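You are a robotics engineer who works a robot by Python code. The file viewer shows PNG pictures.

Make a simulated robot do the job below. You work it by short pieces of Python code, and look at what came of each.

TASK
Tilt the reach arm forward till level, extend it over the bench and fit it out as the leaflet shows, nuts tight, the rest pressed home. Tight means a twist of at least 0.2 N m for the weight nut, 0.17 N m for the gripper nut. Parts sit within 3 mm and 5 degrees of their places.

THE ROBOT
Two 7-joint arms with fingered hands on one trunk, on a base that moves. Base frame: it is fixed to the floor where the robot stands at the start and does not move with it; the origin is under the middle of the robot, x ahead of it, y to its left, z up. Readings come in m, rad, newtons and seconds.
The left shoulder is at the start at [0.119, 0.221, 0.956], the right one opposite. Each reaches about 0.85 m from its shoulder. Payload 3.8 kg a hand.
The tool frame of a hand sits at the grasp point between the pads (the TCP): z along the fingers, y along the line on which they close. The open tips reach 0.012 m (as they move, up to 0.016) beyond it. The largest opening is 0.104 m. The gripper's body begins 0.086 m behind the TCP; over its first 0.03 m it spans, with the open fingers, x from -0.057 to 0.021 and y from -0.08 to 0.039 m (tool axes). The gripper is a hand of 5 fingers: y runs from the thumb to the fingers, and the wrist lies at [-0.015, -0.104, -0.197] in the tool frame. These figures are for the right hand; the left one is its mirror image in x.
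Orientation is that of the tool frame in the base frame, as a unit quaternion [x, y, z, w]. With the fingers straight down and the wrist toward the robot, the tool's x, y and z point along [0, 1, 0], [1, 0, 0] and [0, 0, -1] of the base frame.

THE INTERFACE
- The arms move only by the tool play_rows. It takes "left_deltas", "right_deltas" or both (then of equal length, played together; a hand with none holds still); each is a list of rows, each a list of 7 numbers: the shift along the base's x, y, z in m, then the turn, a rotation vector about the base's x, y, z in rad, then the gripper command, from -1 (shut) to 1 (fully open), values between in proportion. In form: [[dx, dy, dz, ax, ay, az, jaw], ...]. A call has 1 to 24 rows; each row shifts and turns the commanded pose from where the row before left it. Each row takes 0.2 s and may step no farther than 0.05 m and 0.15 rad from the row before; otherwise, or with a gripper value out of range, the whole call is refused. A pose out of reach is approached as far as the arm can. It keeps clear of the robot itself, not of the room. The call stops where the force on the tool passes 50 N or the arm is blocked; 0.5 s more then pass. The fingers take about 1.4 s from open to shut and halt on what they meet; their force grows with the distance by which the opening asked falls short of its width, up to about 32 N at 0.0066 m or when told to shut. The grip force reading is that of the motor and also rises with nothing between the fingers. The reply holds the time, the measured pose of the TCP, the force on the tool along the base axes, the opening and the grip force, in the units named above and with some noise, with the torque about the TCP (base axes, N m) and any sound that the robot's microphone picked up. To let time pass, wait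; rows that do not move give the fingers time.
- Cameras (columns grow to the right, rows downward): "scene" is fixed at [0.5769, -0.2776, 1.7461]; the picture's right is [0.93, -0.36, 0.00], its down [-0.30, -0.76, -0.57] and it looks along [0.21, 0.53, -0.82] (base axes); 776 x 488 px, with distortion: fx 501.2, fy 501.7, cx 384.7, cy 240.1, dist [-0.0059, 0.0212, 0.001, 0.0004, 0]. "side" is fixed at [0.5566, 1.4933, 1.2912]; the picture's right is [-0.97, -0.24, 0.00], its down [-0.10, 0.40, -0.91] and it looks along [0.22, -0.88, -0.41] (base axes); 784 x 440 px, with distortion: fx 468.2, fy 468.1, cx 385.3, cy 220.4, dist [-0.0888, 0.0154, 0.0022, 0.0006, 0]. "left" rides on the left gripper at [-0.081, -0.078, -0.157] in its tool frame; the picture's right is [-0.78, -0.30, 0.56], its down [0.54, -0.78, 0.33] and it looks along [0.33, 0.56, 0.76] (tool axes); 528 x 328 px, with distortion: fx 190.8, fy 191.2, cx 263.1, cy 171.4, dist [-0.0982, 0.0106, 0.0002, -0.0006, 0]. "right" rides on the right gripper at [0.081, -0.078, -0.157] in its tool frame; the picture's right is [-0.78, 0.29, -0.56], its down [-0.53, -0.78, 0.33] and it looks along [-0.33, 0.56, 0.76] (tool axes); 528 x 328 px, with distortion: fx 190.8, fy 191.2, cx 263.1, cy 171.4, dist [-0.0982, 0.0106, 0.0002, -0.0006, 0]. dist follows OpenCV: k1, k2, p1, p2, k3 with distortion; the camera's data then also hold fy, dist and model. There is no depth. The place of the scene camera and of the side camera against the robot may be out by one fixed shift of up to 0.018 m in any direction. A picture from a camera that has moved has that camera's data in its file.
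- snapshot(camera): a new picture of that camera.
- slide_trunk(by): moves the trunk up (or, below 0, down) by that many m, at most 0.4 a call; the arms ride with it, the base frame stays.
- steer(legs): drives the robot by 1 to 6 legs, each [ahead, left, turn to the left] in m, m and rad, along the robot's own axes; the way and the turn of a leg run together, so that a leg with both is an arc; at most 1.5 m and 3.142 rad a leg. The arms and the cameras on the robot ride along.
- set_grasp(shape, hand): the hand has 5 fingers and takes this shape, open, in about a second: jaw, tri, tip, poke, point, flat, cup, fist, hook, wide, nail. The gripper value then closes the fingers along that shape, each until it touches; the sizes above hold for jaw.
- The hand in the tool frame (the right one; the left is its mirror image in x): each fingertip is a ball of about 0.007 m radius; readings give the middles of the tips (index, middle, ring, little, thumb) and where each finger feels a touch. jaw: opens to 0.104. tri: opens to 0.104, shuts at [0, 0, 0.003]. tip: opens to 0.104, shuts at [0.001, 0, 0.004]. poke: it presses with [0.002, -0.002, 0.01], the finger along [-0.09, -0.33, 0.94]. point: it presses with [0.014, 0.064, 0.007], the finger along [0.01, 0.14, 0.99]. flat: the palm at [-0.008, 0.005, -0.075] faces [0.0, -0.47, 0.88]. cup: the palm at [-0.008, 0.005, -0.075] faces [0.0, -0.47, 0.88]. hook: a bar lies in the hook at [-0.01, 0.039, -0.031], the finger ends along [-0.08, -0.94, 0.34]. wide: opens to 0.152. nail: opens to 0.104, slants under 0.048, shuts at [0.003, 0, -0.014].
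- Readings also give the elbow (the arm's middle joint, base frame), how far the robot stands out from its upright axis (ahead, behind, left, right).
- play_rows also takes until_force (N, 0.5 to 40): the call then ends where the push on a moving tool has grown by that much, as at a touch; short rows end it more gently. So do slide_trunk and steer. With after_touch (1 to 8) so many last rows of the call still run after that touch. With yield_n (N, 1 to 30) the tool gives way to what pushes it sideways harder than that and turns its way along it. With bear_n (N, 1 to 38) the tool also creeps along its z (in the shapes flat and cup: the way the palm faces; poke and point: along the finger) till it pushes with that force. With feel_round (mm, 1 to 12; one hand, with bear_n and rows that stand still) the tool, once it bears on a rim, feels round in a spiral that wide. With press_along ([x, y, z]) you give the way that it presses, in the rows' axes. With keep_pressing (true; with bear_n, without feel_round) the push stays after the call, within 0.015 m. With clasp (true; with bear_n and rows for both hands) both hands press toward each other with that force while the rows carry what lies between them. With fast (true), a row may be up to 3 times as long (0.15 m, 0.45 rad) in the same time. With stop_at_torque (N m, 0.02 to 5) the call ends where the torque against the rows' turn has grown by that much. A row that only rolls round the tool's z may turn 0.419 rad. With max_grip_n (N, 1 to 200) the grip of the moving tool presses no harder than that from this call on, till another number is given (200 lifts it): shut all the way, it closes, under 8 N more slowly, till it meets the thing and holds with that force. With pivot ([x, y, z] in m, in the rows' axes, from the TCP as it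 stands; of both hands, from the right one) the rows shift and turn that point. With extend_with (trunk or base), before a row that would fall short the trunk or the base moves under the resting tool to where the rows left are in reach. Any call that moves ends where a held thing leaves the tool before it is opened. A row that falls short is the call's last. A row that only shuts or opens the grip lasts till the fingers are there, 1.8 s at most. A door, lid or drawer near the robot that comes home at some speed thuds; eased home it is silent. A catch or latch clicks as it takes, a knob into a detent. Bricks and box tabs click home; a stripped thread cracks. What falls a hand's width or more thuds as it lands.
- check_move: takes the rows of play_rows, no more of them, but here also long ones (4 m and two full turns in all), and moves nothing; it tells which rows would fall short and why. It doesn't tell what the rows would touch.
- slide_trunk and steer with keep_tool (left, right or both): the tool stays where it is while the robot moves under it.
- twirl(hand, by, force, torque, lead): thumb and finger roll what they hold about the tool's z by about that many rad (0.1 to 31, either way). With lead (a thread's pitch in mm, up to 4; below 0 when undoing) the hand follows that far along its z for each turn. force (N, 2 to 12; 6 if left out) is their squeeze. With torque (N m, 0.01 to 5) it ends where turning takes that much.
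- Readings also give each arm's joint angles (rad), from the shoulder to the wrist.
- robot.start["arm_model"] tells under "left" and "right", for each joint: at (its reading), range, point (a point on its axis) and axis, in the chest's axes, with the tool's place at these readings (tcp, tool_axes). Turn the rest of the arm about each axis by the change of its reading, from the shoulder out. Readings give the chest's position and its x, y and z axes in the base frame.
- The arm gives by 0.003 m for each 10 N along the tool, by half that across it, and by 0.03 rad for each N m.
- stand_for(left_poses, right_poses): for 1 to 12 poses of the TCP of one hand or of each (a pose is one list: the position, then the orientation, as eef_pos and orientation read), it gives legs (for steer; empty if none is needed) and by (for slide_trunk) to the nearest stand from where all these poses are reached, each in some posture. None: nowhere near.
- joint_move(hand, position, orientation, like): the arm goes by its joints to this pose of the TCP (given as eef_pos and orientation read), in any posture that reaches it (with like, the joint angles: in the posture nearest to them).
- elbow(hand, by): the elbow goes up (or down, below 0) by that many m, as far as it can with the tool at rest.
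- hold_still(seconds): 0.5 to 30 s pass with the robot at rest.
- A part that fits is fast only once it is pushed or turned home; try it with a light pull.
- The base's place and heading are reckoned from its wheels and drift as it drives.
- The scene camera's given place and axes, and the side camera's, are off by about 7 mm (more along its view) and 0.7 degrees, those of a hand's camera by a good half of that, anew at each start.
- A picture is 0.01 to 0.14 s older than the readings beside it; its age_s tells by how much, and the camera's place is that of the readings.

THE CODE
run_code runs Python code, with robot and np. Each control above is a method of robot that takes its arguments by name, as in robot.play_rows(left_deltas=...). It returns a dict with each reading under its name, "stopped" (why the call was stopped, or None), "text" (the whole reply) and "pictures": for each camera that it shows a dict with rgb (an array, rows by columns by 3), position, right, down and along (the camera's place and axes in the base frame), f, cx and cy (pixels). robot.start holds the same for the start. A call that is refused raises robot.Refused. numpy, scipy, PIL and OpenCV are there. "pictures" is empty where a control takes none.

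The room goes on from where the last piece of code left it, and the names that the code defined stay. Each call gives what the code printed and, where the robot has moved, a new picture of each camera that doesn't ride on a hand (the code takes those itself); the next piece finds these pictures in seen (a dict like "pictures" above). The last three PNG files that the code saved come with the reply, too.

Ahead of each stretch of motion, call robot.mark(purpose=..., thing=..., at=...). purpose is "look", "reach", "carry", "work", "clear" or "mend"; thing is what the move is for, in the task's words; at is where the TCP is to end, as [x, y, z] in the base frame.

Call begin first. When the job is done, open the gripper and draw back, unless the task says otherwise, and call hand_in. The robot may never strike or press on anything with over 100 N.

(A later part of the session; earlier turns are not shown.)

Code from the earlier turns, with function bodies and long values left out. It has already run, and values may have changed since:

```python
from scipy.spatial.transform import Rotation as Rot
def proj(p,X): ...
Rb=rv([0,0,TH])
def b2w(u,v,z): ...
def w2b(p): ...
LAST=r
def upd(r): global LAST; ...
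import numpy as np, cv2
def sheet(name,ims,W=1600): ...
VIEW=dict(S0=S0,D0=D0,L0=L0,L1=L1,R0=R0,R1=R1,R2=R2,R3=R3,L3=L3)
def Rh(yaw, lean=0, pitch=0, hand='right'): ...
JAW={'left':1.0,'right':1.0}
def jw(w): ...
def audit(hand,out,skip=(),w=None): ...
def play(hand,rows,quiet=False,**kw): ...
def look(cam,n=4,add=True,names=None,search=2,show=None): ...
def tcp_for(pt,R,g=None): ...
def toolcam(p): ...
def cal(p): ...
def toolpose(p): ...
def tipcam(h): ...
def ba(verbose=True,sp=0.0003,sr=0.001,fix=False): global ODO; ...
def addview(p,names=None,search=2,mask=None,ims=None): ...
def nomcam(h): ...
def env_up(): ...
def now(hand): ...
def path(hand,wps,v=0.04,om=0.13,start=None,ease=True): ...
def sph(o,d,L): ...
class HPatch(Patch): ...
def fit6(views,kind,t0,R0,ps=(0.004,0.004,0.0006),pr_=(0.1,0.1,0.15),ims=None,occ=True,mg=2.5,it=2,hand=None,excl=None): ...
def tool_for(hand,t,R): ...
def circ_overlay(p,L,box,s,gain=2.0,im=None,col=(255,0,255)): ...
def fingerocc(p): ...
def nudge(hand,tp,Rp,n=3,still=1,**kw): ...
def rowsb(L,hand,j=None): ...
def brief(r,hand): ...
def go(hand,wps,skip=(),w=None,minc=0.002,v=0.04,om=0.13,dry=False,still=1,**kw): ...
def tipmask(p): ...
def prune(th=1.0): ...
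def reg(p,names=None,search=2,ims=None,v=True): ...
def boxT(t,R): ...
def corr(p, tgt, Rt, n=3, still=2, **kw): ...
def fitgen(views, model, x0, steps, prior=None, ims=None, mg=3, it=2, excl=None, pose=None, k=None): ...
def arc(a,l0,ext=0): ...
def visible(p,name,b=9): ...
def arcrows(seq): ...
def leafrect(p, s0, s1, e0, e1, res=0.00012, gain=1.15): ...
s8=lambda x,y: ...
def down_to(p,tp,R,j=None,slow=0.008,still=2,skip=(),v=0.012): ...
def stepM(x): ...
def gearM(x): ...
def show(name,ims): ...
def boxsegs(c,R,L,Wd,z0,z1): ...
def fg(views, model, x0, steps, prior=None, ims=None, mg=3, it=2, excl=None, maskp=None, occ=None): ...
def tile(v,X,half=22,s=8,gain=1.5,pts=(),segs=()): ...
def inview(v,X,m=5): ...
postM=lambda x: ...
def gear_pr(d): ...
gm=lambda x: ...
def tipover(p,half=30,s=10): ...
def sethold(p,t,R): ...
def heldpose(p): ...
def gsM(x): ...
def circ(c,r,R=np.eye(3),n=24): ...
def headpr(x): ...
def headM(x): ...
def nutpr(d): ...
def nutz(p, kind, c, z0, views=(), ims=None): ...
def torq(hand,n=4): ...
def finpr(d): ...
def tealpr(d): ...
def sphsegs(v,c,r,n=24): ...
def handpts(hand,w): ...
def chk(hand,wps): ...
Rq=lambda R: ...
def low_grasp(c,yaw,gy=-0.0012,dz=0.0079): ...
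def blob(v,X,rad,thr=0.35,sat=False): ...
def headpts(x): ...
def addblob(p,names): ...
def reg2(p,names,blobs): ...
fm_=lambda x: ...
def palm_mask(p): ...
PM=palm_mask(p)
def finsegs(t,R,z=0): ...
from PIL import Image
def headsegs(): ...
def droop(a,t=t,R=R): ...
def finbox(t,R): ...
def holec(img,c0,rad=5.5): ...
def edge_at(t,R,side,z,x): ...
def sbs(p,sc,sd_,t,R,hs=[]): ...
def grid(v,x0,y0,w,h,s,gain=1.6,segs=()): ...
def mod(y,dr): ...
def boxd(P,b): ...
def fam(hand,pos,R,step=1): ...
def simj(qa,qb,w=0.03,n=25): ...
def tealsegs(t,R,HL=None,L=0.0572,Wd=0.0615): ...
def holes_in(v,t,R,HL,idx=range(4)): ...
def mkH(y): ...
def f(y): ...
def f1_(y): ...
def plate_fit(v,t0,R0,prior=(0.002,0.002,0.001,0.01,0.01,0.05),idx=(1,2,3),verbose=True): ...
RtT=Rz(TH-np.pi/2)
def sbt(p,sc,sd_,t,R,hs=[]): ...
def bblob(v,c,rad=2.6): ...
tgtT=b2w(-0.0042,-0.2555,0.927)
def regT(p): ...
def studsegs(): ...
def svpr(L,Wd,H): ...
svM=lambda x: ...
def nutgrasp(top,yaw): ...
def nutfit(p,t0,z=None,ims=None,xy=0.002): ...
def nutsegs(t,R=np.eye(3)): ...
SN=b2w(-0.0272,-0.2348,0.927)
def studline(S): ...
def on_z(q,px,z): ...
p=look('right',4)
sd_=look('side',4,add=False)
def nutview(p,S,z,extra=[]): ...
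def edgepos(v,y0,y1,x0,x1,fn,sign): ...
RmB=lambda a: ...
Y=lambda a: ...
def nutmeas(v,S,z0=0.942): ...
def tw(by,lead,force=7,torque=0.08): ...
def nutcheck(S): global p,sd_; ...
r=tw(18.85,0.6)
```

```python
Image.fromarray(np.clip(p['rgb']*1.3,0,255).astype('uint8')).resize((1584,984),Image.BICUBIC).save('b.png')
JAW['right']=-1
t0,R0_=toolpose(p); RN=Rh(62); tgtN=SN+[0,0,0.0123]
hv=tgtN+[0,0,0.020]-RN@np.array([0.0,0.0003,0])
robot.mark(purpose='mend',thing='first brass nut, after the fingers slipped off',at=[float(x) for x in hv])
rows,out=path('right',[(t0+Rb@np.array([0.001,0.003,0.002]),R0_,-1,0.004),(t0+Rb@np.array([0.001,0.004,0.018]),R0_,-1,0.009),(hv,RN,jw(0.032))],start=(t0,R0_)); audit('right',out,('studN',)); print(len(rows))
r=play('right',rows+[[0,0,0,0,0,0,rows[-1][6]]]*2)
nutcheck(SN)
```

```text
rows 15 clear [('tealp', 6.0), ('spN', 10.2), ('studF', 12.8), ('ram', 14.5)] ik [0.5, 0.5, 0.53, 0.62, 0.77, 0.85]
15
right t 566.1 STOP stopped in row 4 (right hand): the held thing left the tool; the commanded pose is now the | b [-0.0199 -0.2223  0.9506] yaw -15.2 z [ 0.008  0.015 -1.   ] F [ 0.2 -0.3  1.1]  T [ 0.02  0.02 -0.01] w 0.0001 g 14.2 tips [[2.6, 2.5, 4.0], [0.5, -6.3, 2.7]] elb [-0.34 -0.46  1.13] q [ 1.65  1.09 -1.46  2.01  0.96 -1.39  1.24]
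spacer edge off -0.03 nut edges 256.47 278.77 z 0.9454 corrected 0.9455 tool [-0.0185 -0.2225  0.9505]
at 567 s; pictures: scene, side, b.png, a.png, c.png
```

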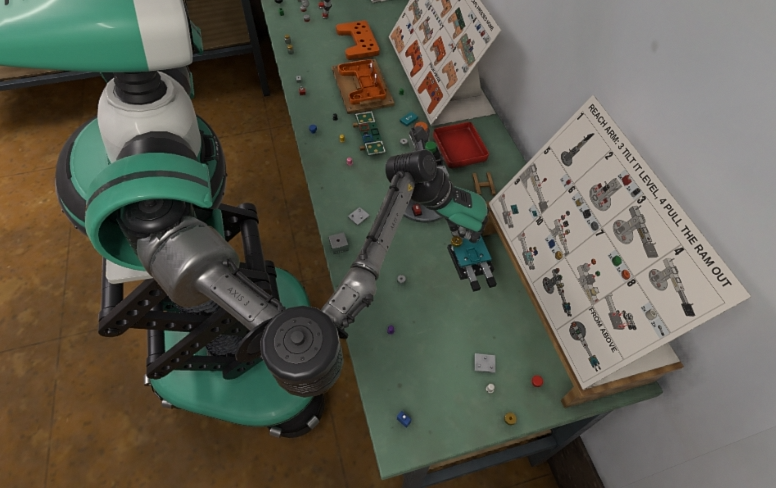

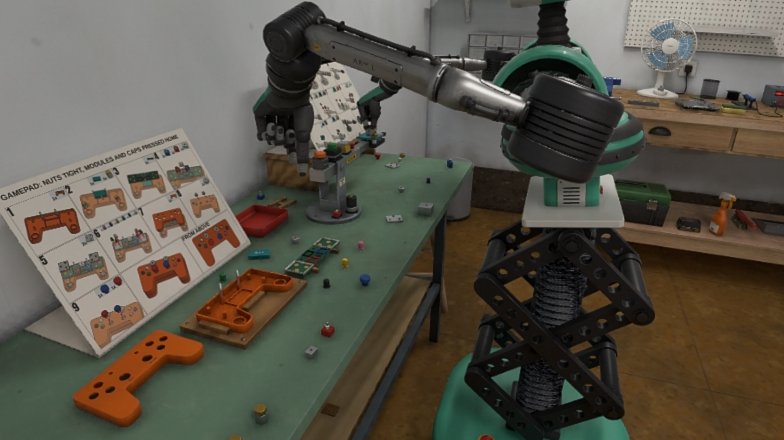

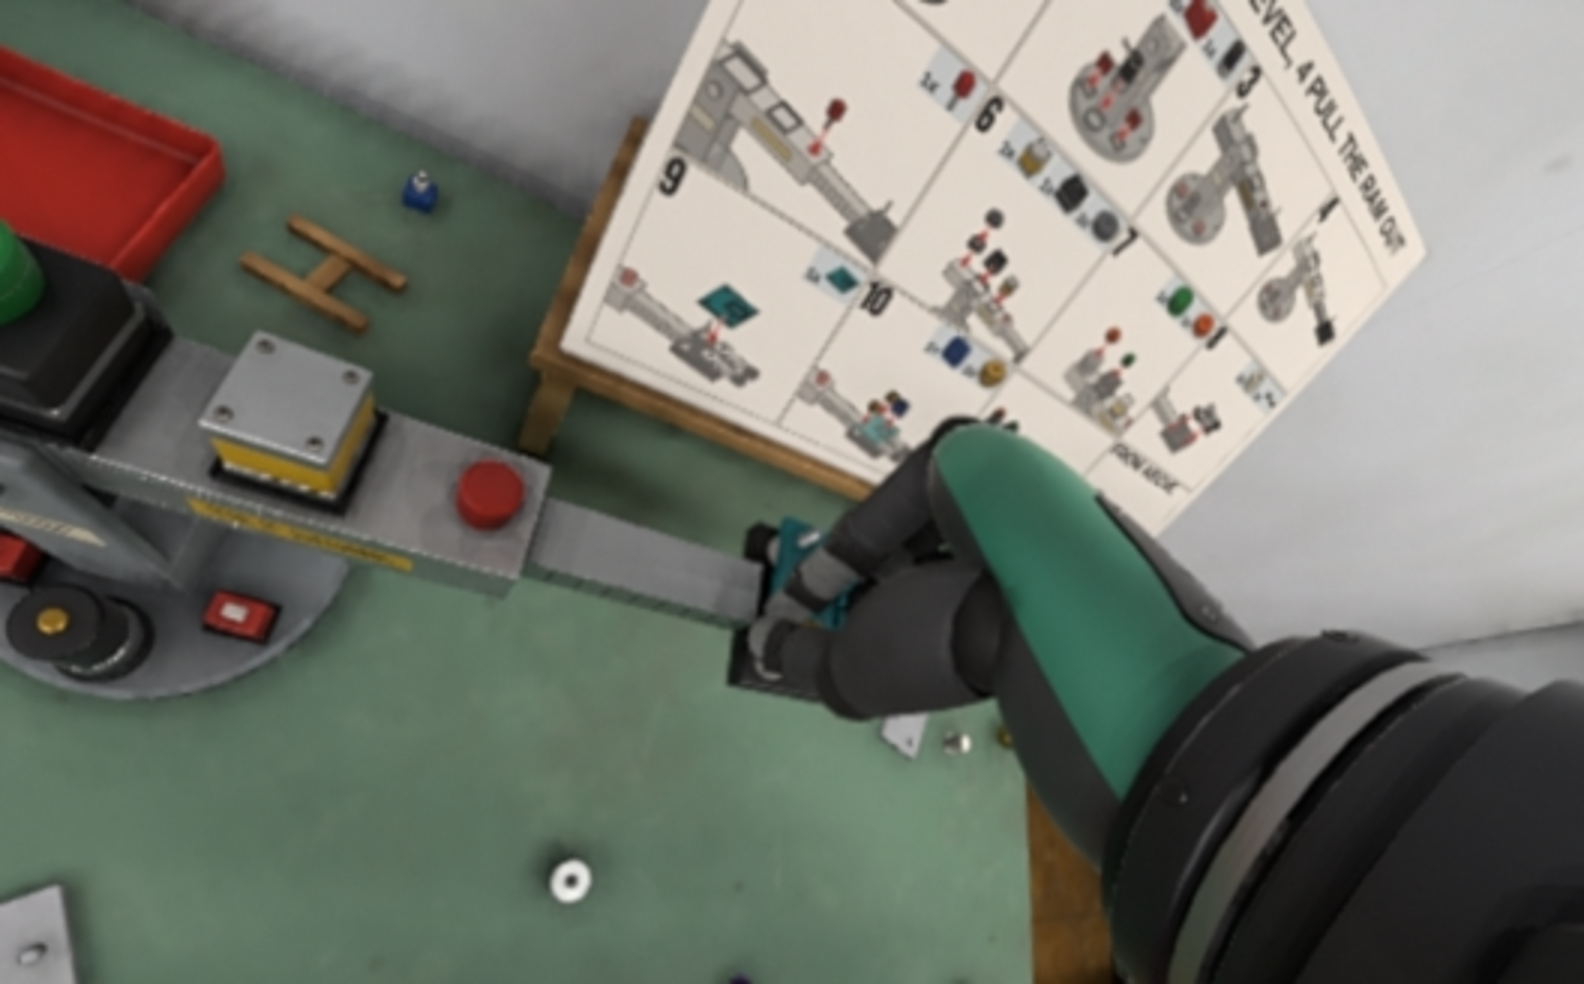

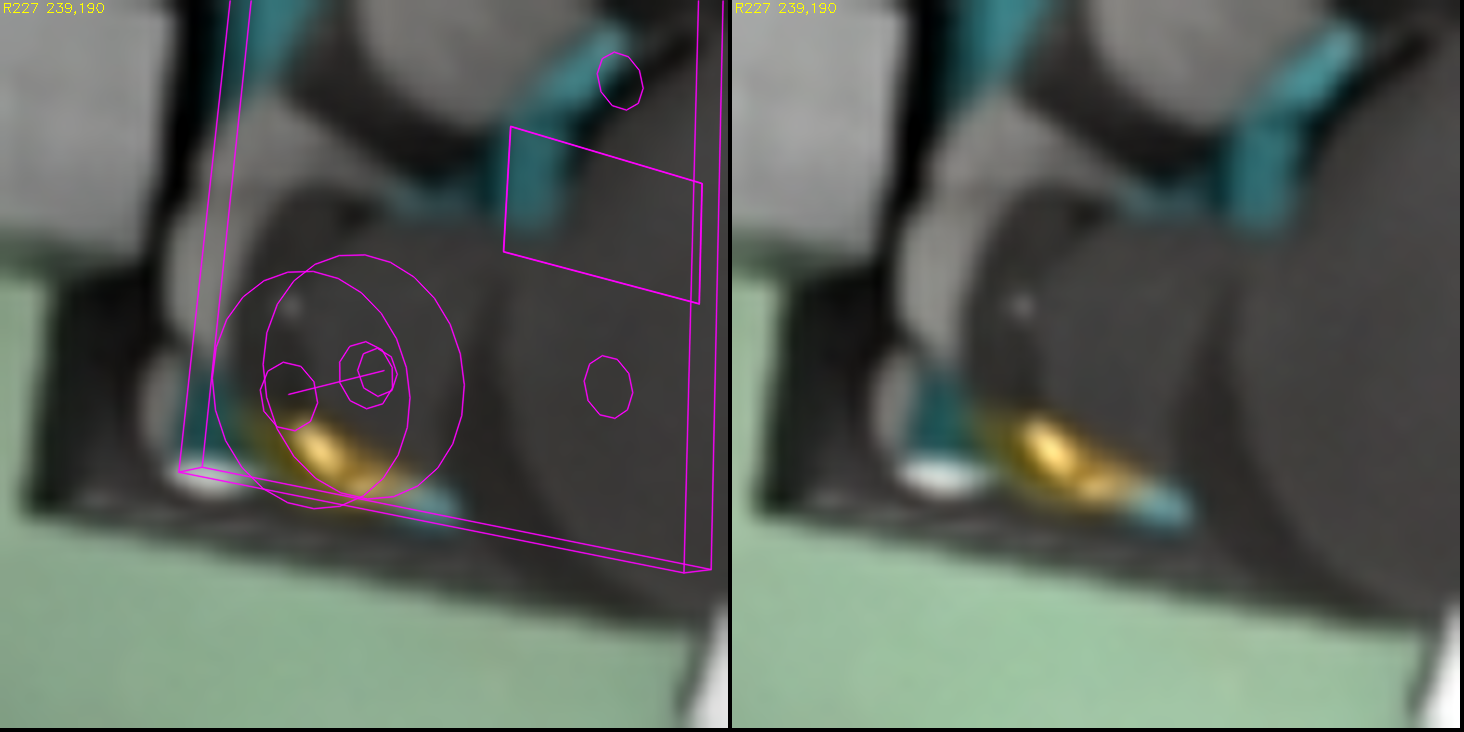

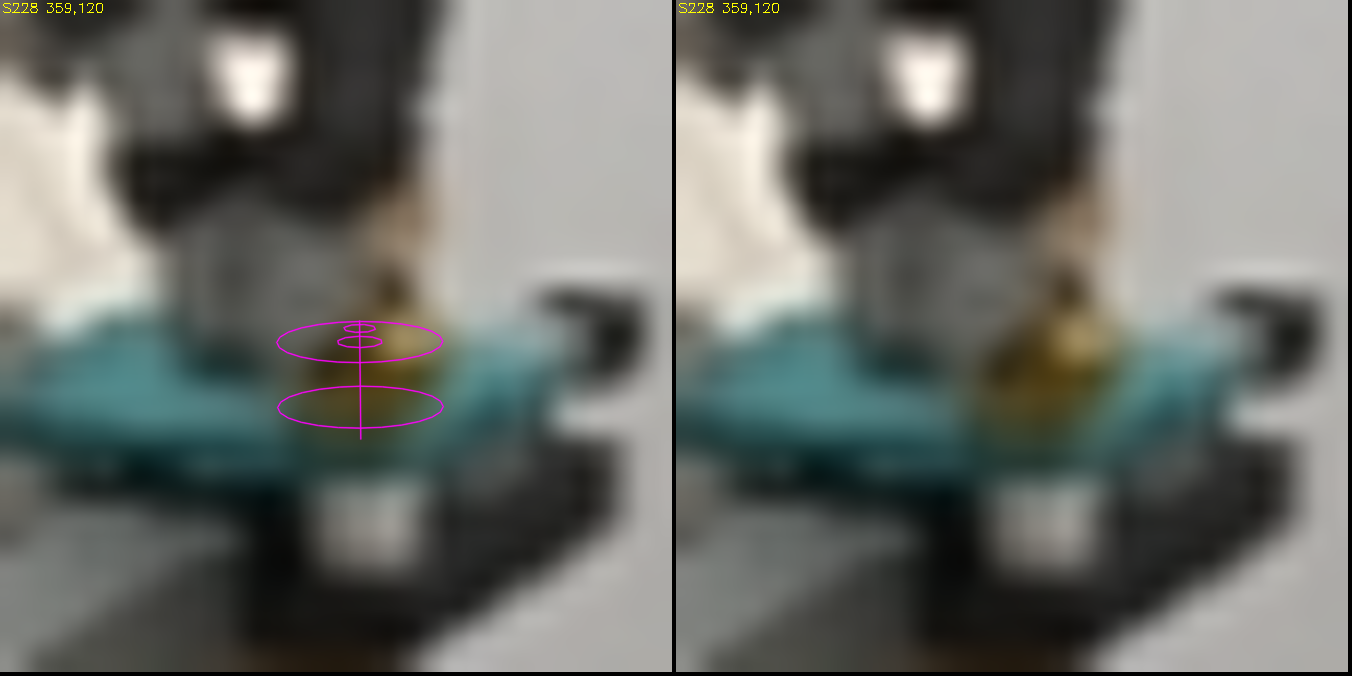

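```python
t0,R0_=toolpose(p)
rows,out=path('right',[(t0+[0,0,0.011],R0_,jw(0.008),0.006),(hv,RN,jw(0.032))],start=(t0,R0_),om=0.145); audit('right',out,('studN',)); print(len(rows))
r=play('right',rows+[[0,0,0,0,0,0,rows[-1][6]]]*2)
nutcheck(SN)
```

```text
rows 13 clear [('studF', 9.2), ('tealp', 14.5), ('spF', 21.1), ('spN', 22.5)] ik [0.51, 0.5, 0.56, 0.71, 0.84, 0.84]
13
right t 570.8  | b [-0.027  -0.2341  0.9602] yaw 62.0 z [-0.004  0.003 -1.   ] F [ 0.4 -0.8  0.6] Fm [-0.3  0.1 -0. ] T [0.02 0.01 0.04] w 0.0339 g 0.1 tips [[0.3, 23.2, 3.9], [0.2, -23.1, 3.6]] elb [-0.36 -0.47  1.12] q [ 1.57  1.16 -1.32  1.68  1.89 -1.14 -0.62]
spacer edge off -0.06 nut edges 244.65 262.40 z 0.9433 corrected 0.9434 tool [-0.0275 -0.2359  0.9595]
at 571 s; pictures: scene, side, a.png, c.png
```

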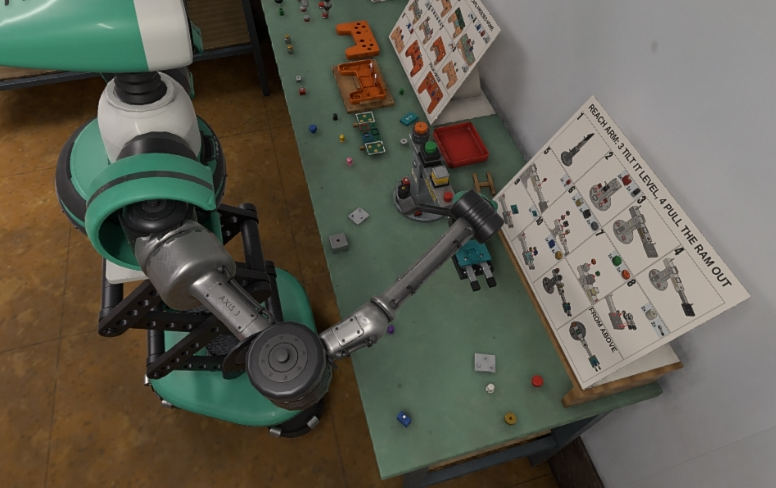

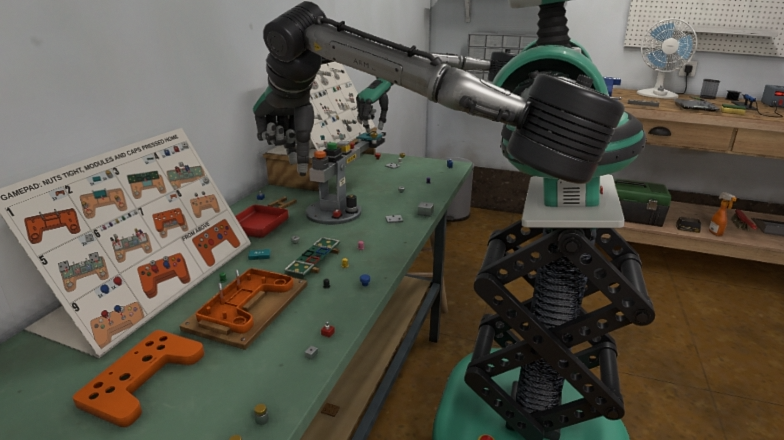

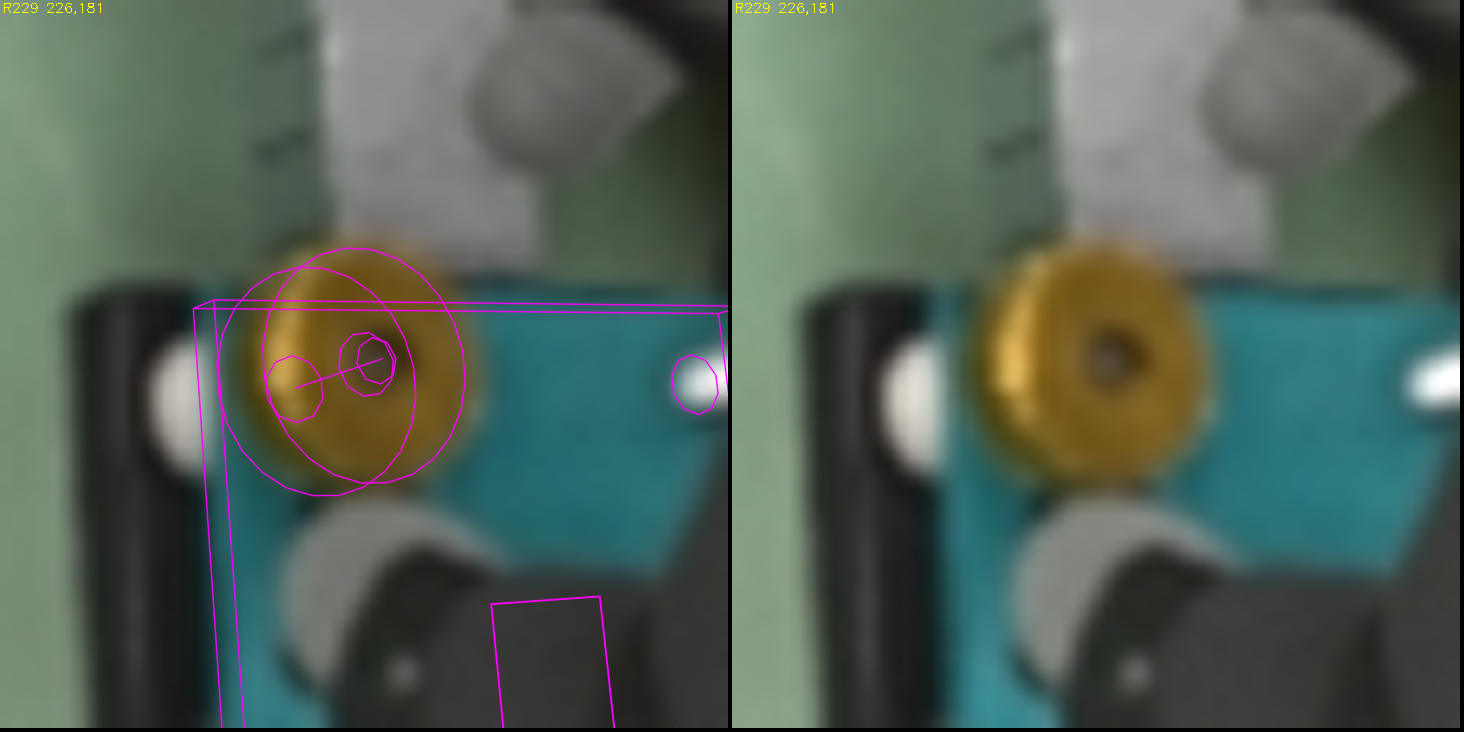

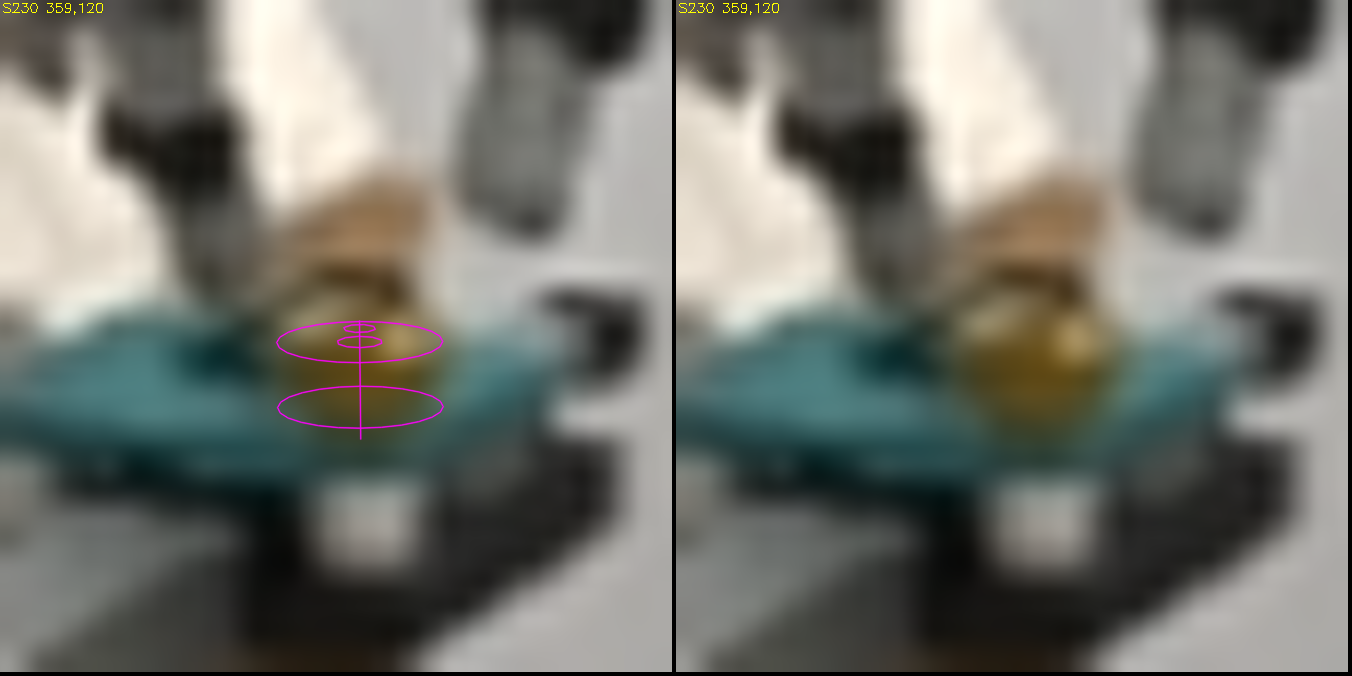

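```python
nutN=b2w(-0.0269,-0.2348,0.941); tp=nutN-RN@np.array([0.0003,0.0,0.0003])
robot.mark(purpose='work',thing='first brass nut, tighten',at=[float(x) for x in tp])
r=down_to(p,tp,RN,j=jw(0.028),still=1,skip=('studN','tealp','spN'),v=0.008)
p=look('right',4); reg(p,['pin2','green2','greynut','sw2'],v=False); tt,RR=toolpose(p); print('nut in tool',np.round(RR.T@(nutN-tt)*1e3,1))
nutview(p,SN,0.941)
```

```text
rows 5 clear [('f2g2', 9.2), ('f2g', 9.5), ('ram', 11.8), ('pivN', 15.5)] ik [0.85, 0.85, 0.85]
right t 572.5  | b [-0.0279 -0.2334  0.9415] yaw 62.0 z [-0.004  0.003 -1.   ] F [ 0.1  0.1 -0.1]  T [-0.03 -0.02  0.05] w 0.0266 g 0.2 tips [[0.0, 21.7, 4.8], [0.2, -21.8, 3.0]] elb [-0.36 -0.47  1.11] q [ 1.54  1.16 -1.33  1.68  1.87 -1.1  -0.64]
nut in tool [-0.3 -0.7  0.3]
at 572 s; pictures: scene, side, a.png, c.png
```

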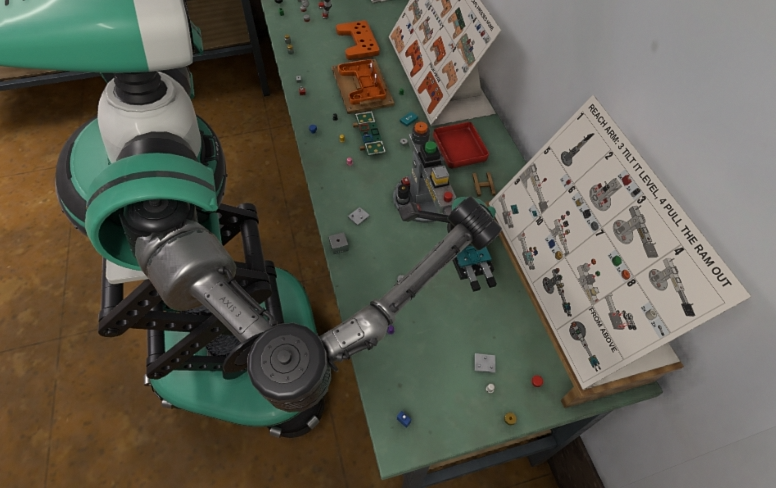

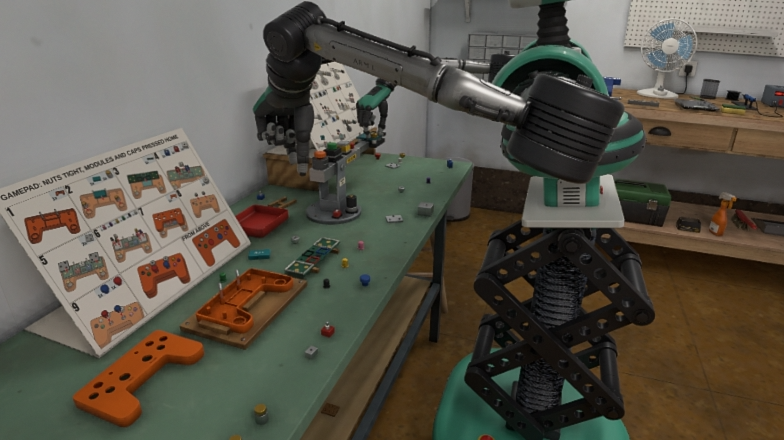

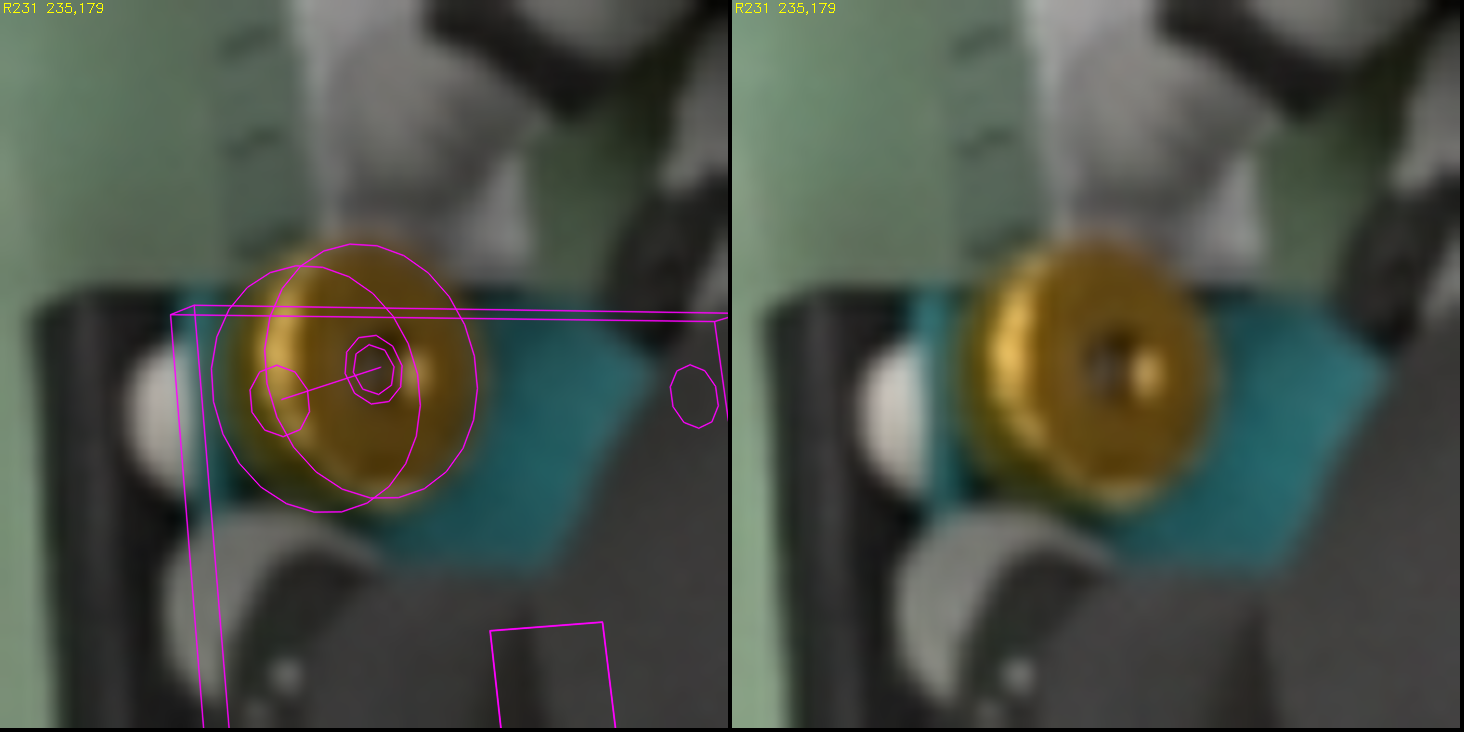

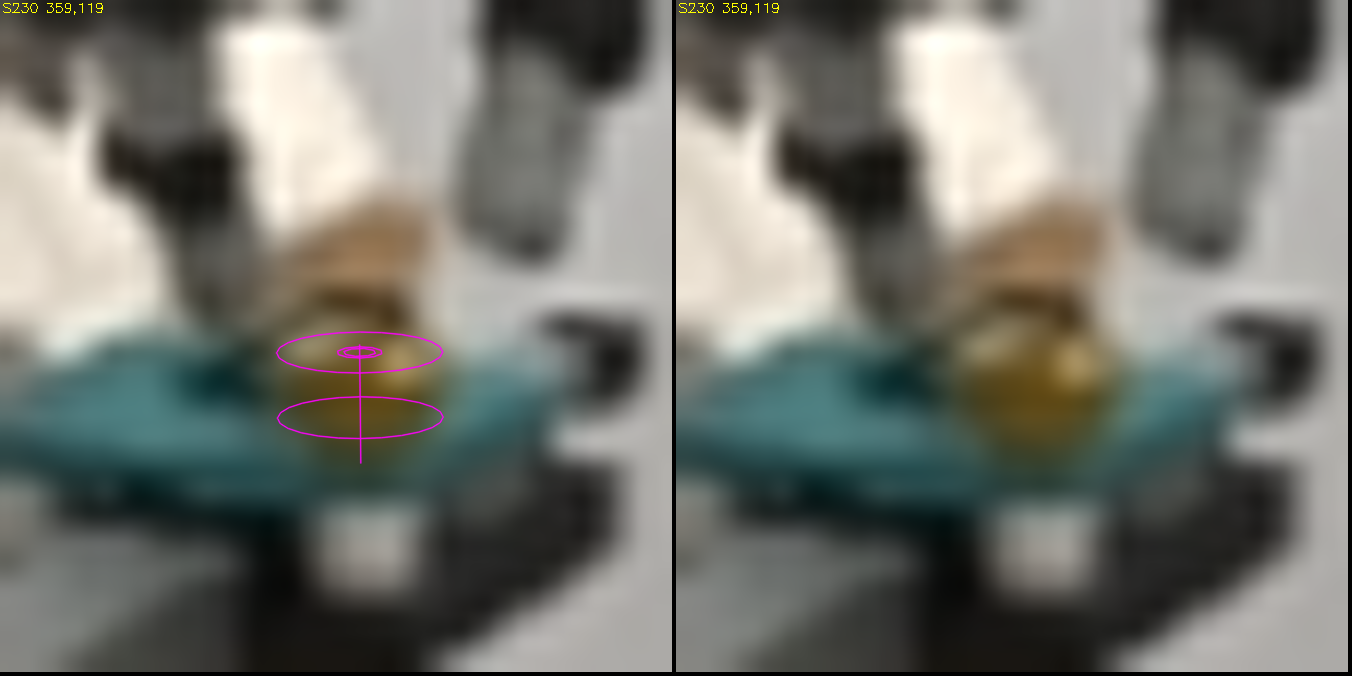

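```python
d=Rb.T@(RR@np.array([-0.0004,-0.0009,0]))
r=play('right',rowsb([d],'right',jw(0.024))+rowsb([[0,0,0]]*8,'right',-1),max_grip_n=200)
T0=torq('right',4)
```

```text
right t 574.9  | b [-0.0288 -0.2338  0.9403] yaw 62.0 z [-0.001  0.004 -1.   ] F [-1.   1.7 -0.1] Fm [-0.6  1.7 -0.1] T [ 0.03 -0.01  0.03] w 0.0131 g 32.2 tips [[1.3, 13.0, 3.2], [0.6, -14.4, 1.3]] elb [-0.36 -0.47  1.12] q [ 1.54  1.16 -1.33  1.68  1.88 -1.11 -0.64]
   > right_touch: [[-0.0002, 0.0103, 0.0045], -, -, -, [0.0005, -0.0102, 0.0024]]
Tz [0.02, 0.01, 0.04, 0.03] mean [ 0.028 -0.015  0.025] F [-0.9  1.7  0.2] t 576.1 g 31.7
at 576 s; pictures: scene, side
```

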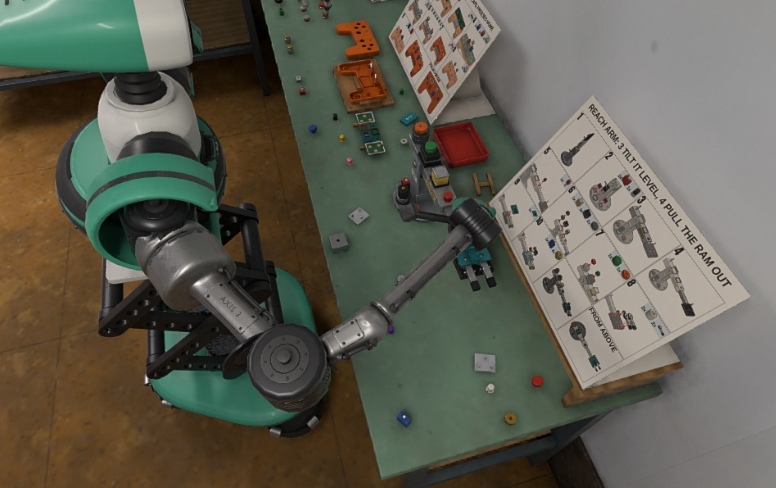

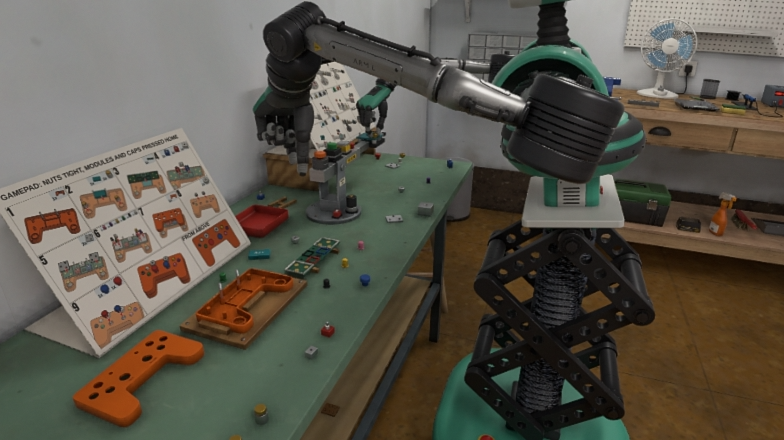

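```python
r=play('right',[[0,0,0,0,0,-0.03,-1]]*20,stop_at_torque=0.2)
print(r['stopped']); T1=torq('right',4)
```

```text
right t 582.2  | b [-0.0285 -0.2337  0.9407] yaw 27.9 z [-0.003  0.004 -1.   ] F [-1.1 -1.5 -1. ]  T [ 0.03 -0.01  0.2 ] w 0.0123 g 31.8 tips [[1.3, 13.0, 3.2], [-1.3, -14.9, 2.5]] elb [-0.38 -0.48  1.12] q [ 1.6   1.25 -1.42  1.93  1.4  -0.98  0.24]
   > right_touch: [[0.0002, 0.0089, 0.0033], -, -, -, [-0.0005, -0.0105, 0.0018]]
None
Tz [0.23, 0.22, 0.18, 0.19] mean [ 0.01  -0.025  0.205] F [-0.4 -1.  -1.6] t 583.4 g 32.2
at 583 s; pictures: scene, side
```

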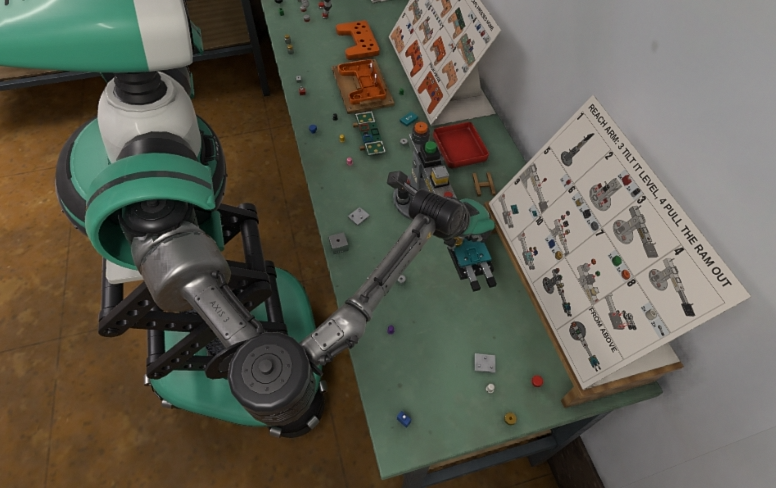

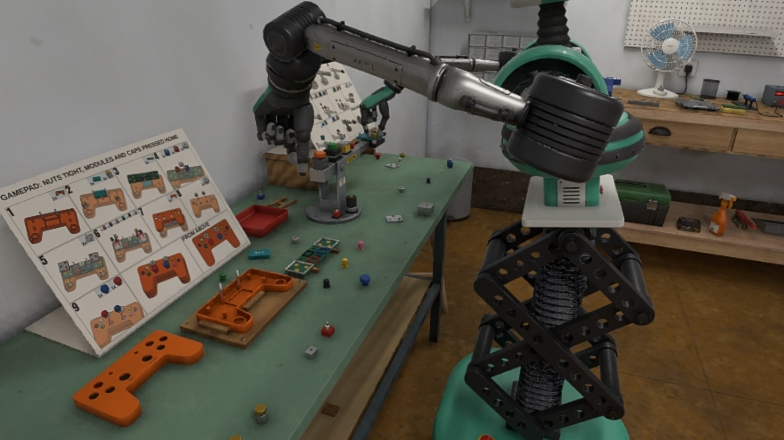

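```python
r=play('right',[[0,0,0,0,0,-0.025,-1]]*7,stop_at_torque=0.06)
print(r['stopped']); T1=torq('right',5)
```

```text
right t 585.0 STOP stopped in row 6 (right hand): the held thing left the tool; the commanded pose is now the | b [-0.0207 -0.2281  0.9429] yaw 21.6 z [ 0.005  0.001 -1.   ] F [ 9.6  7.  -2.6]  T [ 0.    0.   -0.02] w 0.0102 g 31.2 tips [[2.1, 2.8, 1.6], [11.9, 13.3, -8.3]] elb [-0.38 -0.48  1.13] q [ 1.6   1.23 -1.42  1.95  1.3  -1.01  0.42]
   > right_touch: [[0.0029, 0.0039, -0.0019], -, -, -, -]
stopped in row 6 (right hand): the held thing left the tool; the commanded pose is now the measured one
Tz [-0.08, -0.01, -0.06, 0.01, 0.0] mean [ 0.02  -0.016 -0.028] F [ 9.9  5.8 -1.5] t 587.2 g 31.6
at 587 s; pictures: scene, side
```

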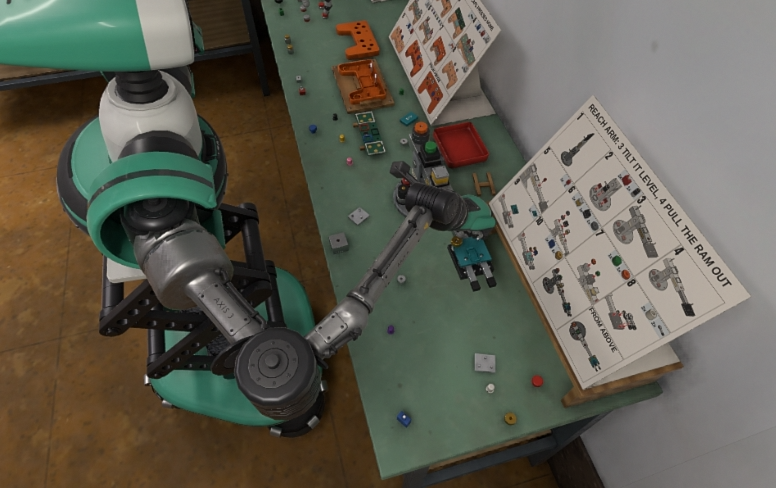

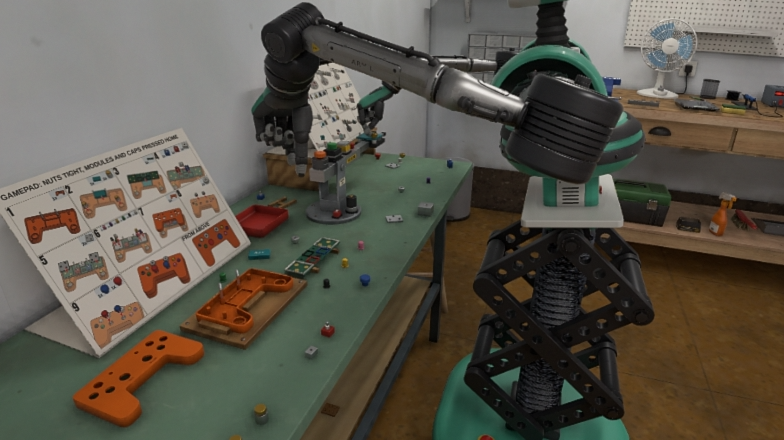

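```python
p=look('right',4); sd_=look('side',4,add=False); sc=look('scene',4,add=False); reg(p,['pin2','green2','greynut','sw2'])
tt,RR=toolpose(p); print('nut in tool',np.round(RR.T@(nutN-tt)*1e3,1))
sheet('a.png',[tile(p,nutN,50,7,1.8,segs=tealsegs(tgtT,RtT)+nutsegs(nutN)),tile(p,nutN,50,7,1.8),tile(sc,tgtT,36,10,1.5,segs=tealsegs(tgtT,RtT)),tile(sd_,nutN,20,18,1.4,segs=tealsegs(tgtT,RtT)+nutsegs(nutN))])
print(LAST['text'][:1500])
```

```text
R232 dp [-0.8 -0.6 -0.   0.3  0.5  0.6] [('greynut', 0.16), ('redcap', 0.06), ('greynut2', 0.34), ('sw2', 0.09), ('sw1', 0.02), ('pin2', 0.09), ('green2', 0.18)] dropped [('R232', 'step2')]
nut in tool [-2.8 -9.4  2.6]
time_s: 587.2
left_eef_pos: [0.8567, 0.8439, 1.0598]
left_orientation: [0.944, 0.33, -0.002, -0.004]
left_wrist_force: [0.0, 0.4, -0.6]
left_mean force: [-0.08, -0.29, -0.07]
left_ft_torque: [0.04, 0.03, 0.01]
left_gripper_width: 0.0429
left_finger_force: 0.0
left_shape: tip
left_fingertips: [[0.0002, 0.0275, 0.004], [0.0079, -0.0048, -0.047], [0.0247, -0.0073, -0.0553], [0.0357, -0.0084, -0.0624], [-0.0005, -0.0292, 0.0032]]
left_joint angles: [1.281, 1.768, -0.836, 1.855, 2.126, -1.318, -0.658]
left_elbow: [0.488, 0.9791, 1.1696]
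right_eef_pos: [0.9238, 0.182, 0.9439]
right_orientation: [0.606, 0.796, 0.003, 0.003]
right_wrist_force: [10.5, 5.8, -1.4]
right_mean force: [9.75, 5.84, -1.21]
right_ft_torque: [0.05, -0.02, 0.0]
right_gripper_width: 0.0041
right_finger_force: 31.6
right_shape: tip
right_fingertips: [[0.0013, 0.0031, 0.0024], [-0.0072, -0.0014, -0.059], [-0.0243, -0.004, -0.0652], [-0.0375, -0.0049, -0.0715], [0.0116, 0.0131, -0.0065]]
right_touch: [[0.0022, 0.0013, -0.0006], -, -, -, -]
right_joint angles: [1.6, 1.227, -1.415, 1.951, 1.295, -1.011, 0.419]
right_elbow: [0.5393, -0.0279, 1.1251]
right joints allow a turn about the tool's z of: [2.793, -2.967]
trunk travel left (down, up): [-0.215, 0.242]
robot x, y, heading: [0.4058, 0.4735, -0.097]
stands out: [0.588, 0.386, 0.571, 0.554]
chest position: [0.4256, 0.4711, 1.1416]
chest axes: [[0.9832, -0.0964, -0.1548], [0.0974, 0.9952, -0.001], [0.1541, -0.0141, 0.988]]
at 587 s; pictures: a.png
```

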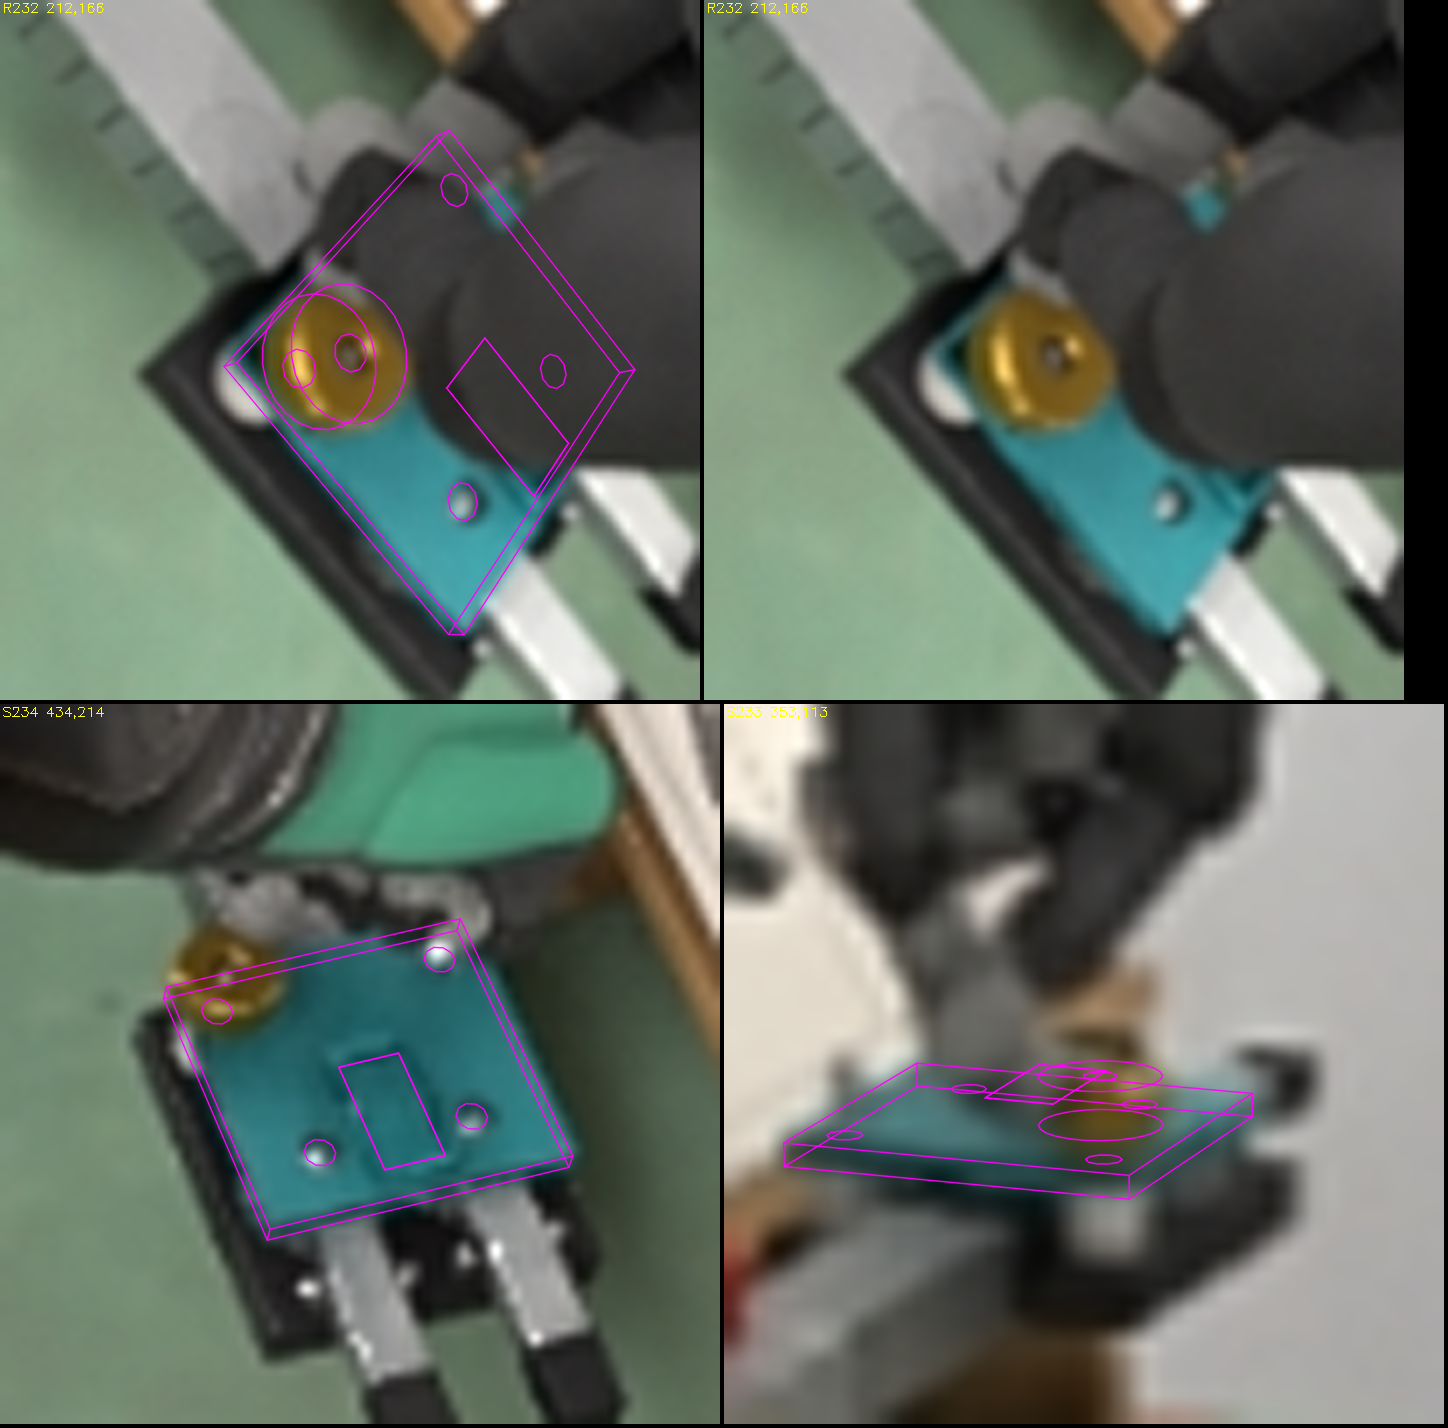

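```python
def Rlean(yaw,a): return Rh(yaw)@Rot.from_rotvec([np.radians(a),0,0]).as_matrix()
robot.mark(purpose='mend',thing='first brass nut, after the thumb slipped off',at=[float(x) for x in nutN+[0,0,0.018]])
rows=rowsb([[0.001,0.0007,0.004],[0.001,0.0007,0.005],[0,0,0.005]],'right',-1)+rowsb([[0,0,0.003],[0,0,0.001],[0,0,0]],'right',jw(0.03))
r=play('right',rows)
s_=robot.snapshot(camera='right'); print([k for k in s_.keys() if 'torque' in k or 'time' in k], s_.get('right_ft_torque'), s_.get('time_s'))
s_=robot.snapshot(camera='right'); print(s_.get('right_ft_torque'), s_.get('time_s'))
```

```text
right t 589.6  | b [-0.0231 -0.23    0.9607] yaw 21.7 z [ 0.005  0.001 -1.   ] F [-0.7 -0.7 -0.1]  T [0.02 0.   0.01] w 0.0299 g 0.1 tips [[-0.2, 21.6, 3.7], [0.8, -22.9, 3.2]] elb [-0.38 -0.48  1.13] q [ 1.62  1.23 -1.39  1.95  1.33 -1.06  0.41]
[] None None
None None
at 590 s; pictures: scene, side
```

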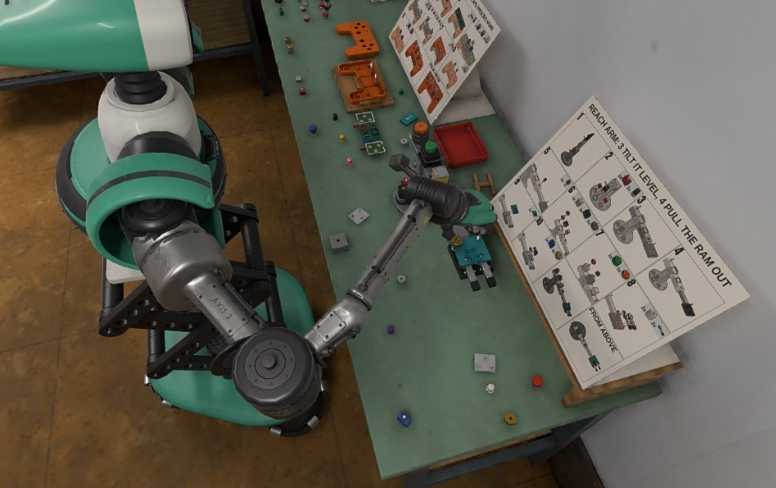

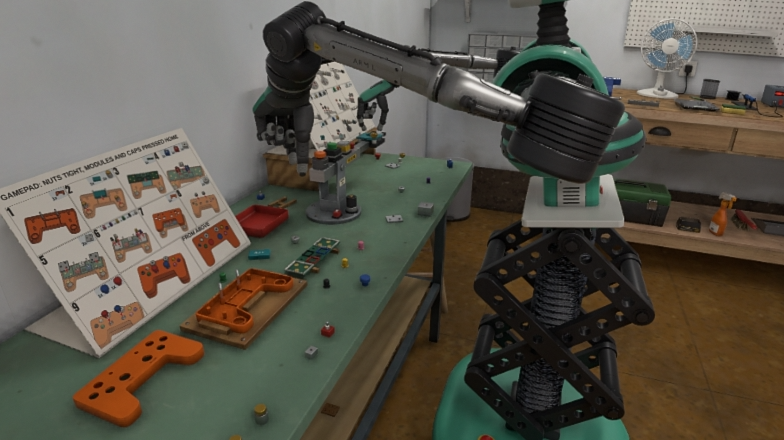

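```python
p=look('right',4); sd_=look('side',4,add=False); sc=look('scene',4,add=False); reg(p,['pin2','green2','greynut','sw2'])
ims=[]
f=lambda x:(nutpr([0.0104,x[3],0.0028,0.0055,0.0123]),np.eye(3),b2w(*x[:3]))
x=fg([p,VIEW['R229'],VIEW['R231'],sc],f,[-0.0269,-0.2348,0.941,0.0075],[.0002]*4,ims=ims,mg=1.0,occ=True,excl={k:PM for k in (p['name'],'R229','R231')})
tn=b2w(*x[:3])
sheet('a.png',[tile(p,tn,22,12,1.7,segs=nutsegs(tn)),tile(VIEW['R229'],tn,22,12,1.7,segs=nutsegs(tn)),tile(sc,tn,13,20,1.6,segs=nutsegs(tn)),tile(p,tn,22,12,1.7),tile(sd_,tn,11,24,1.4,segs=nutsegs(tn)),tile(sc,tn,13,20,1.6)]+ims)
```

```text
R235 dp [ 0.   0.5 -0.3 -0.2 -0.3 -0.1] [('greynut', 0.1), ('redcap', 0.14), ('greynut2', 0.03), ('sw2', 0.05), ('sw1', 0.16), ('pin2', 0.1), ('w1on', 0.73), ('green2', 0.18)] dropped [('R231', 'w1on'), ('R235', 'step2')]
x [-0.0282 -0.2345  0.9413  0.0042] sd [0.3  0.16 0.46 0.61] rms 7.2
at 590 s; pictures: a.png
```

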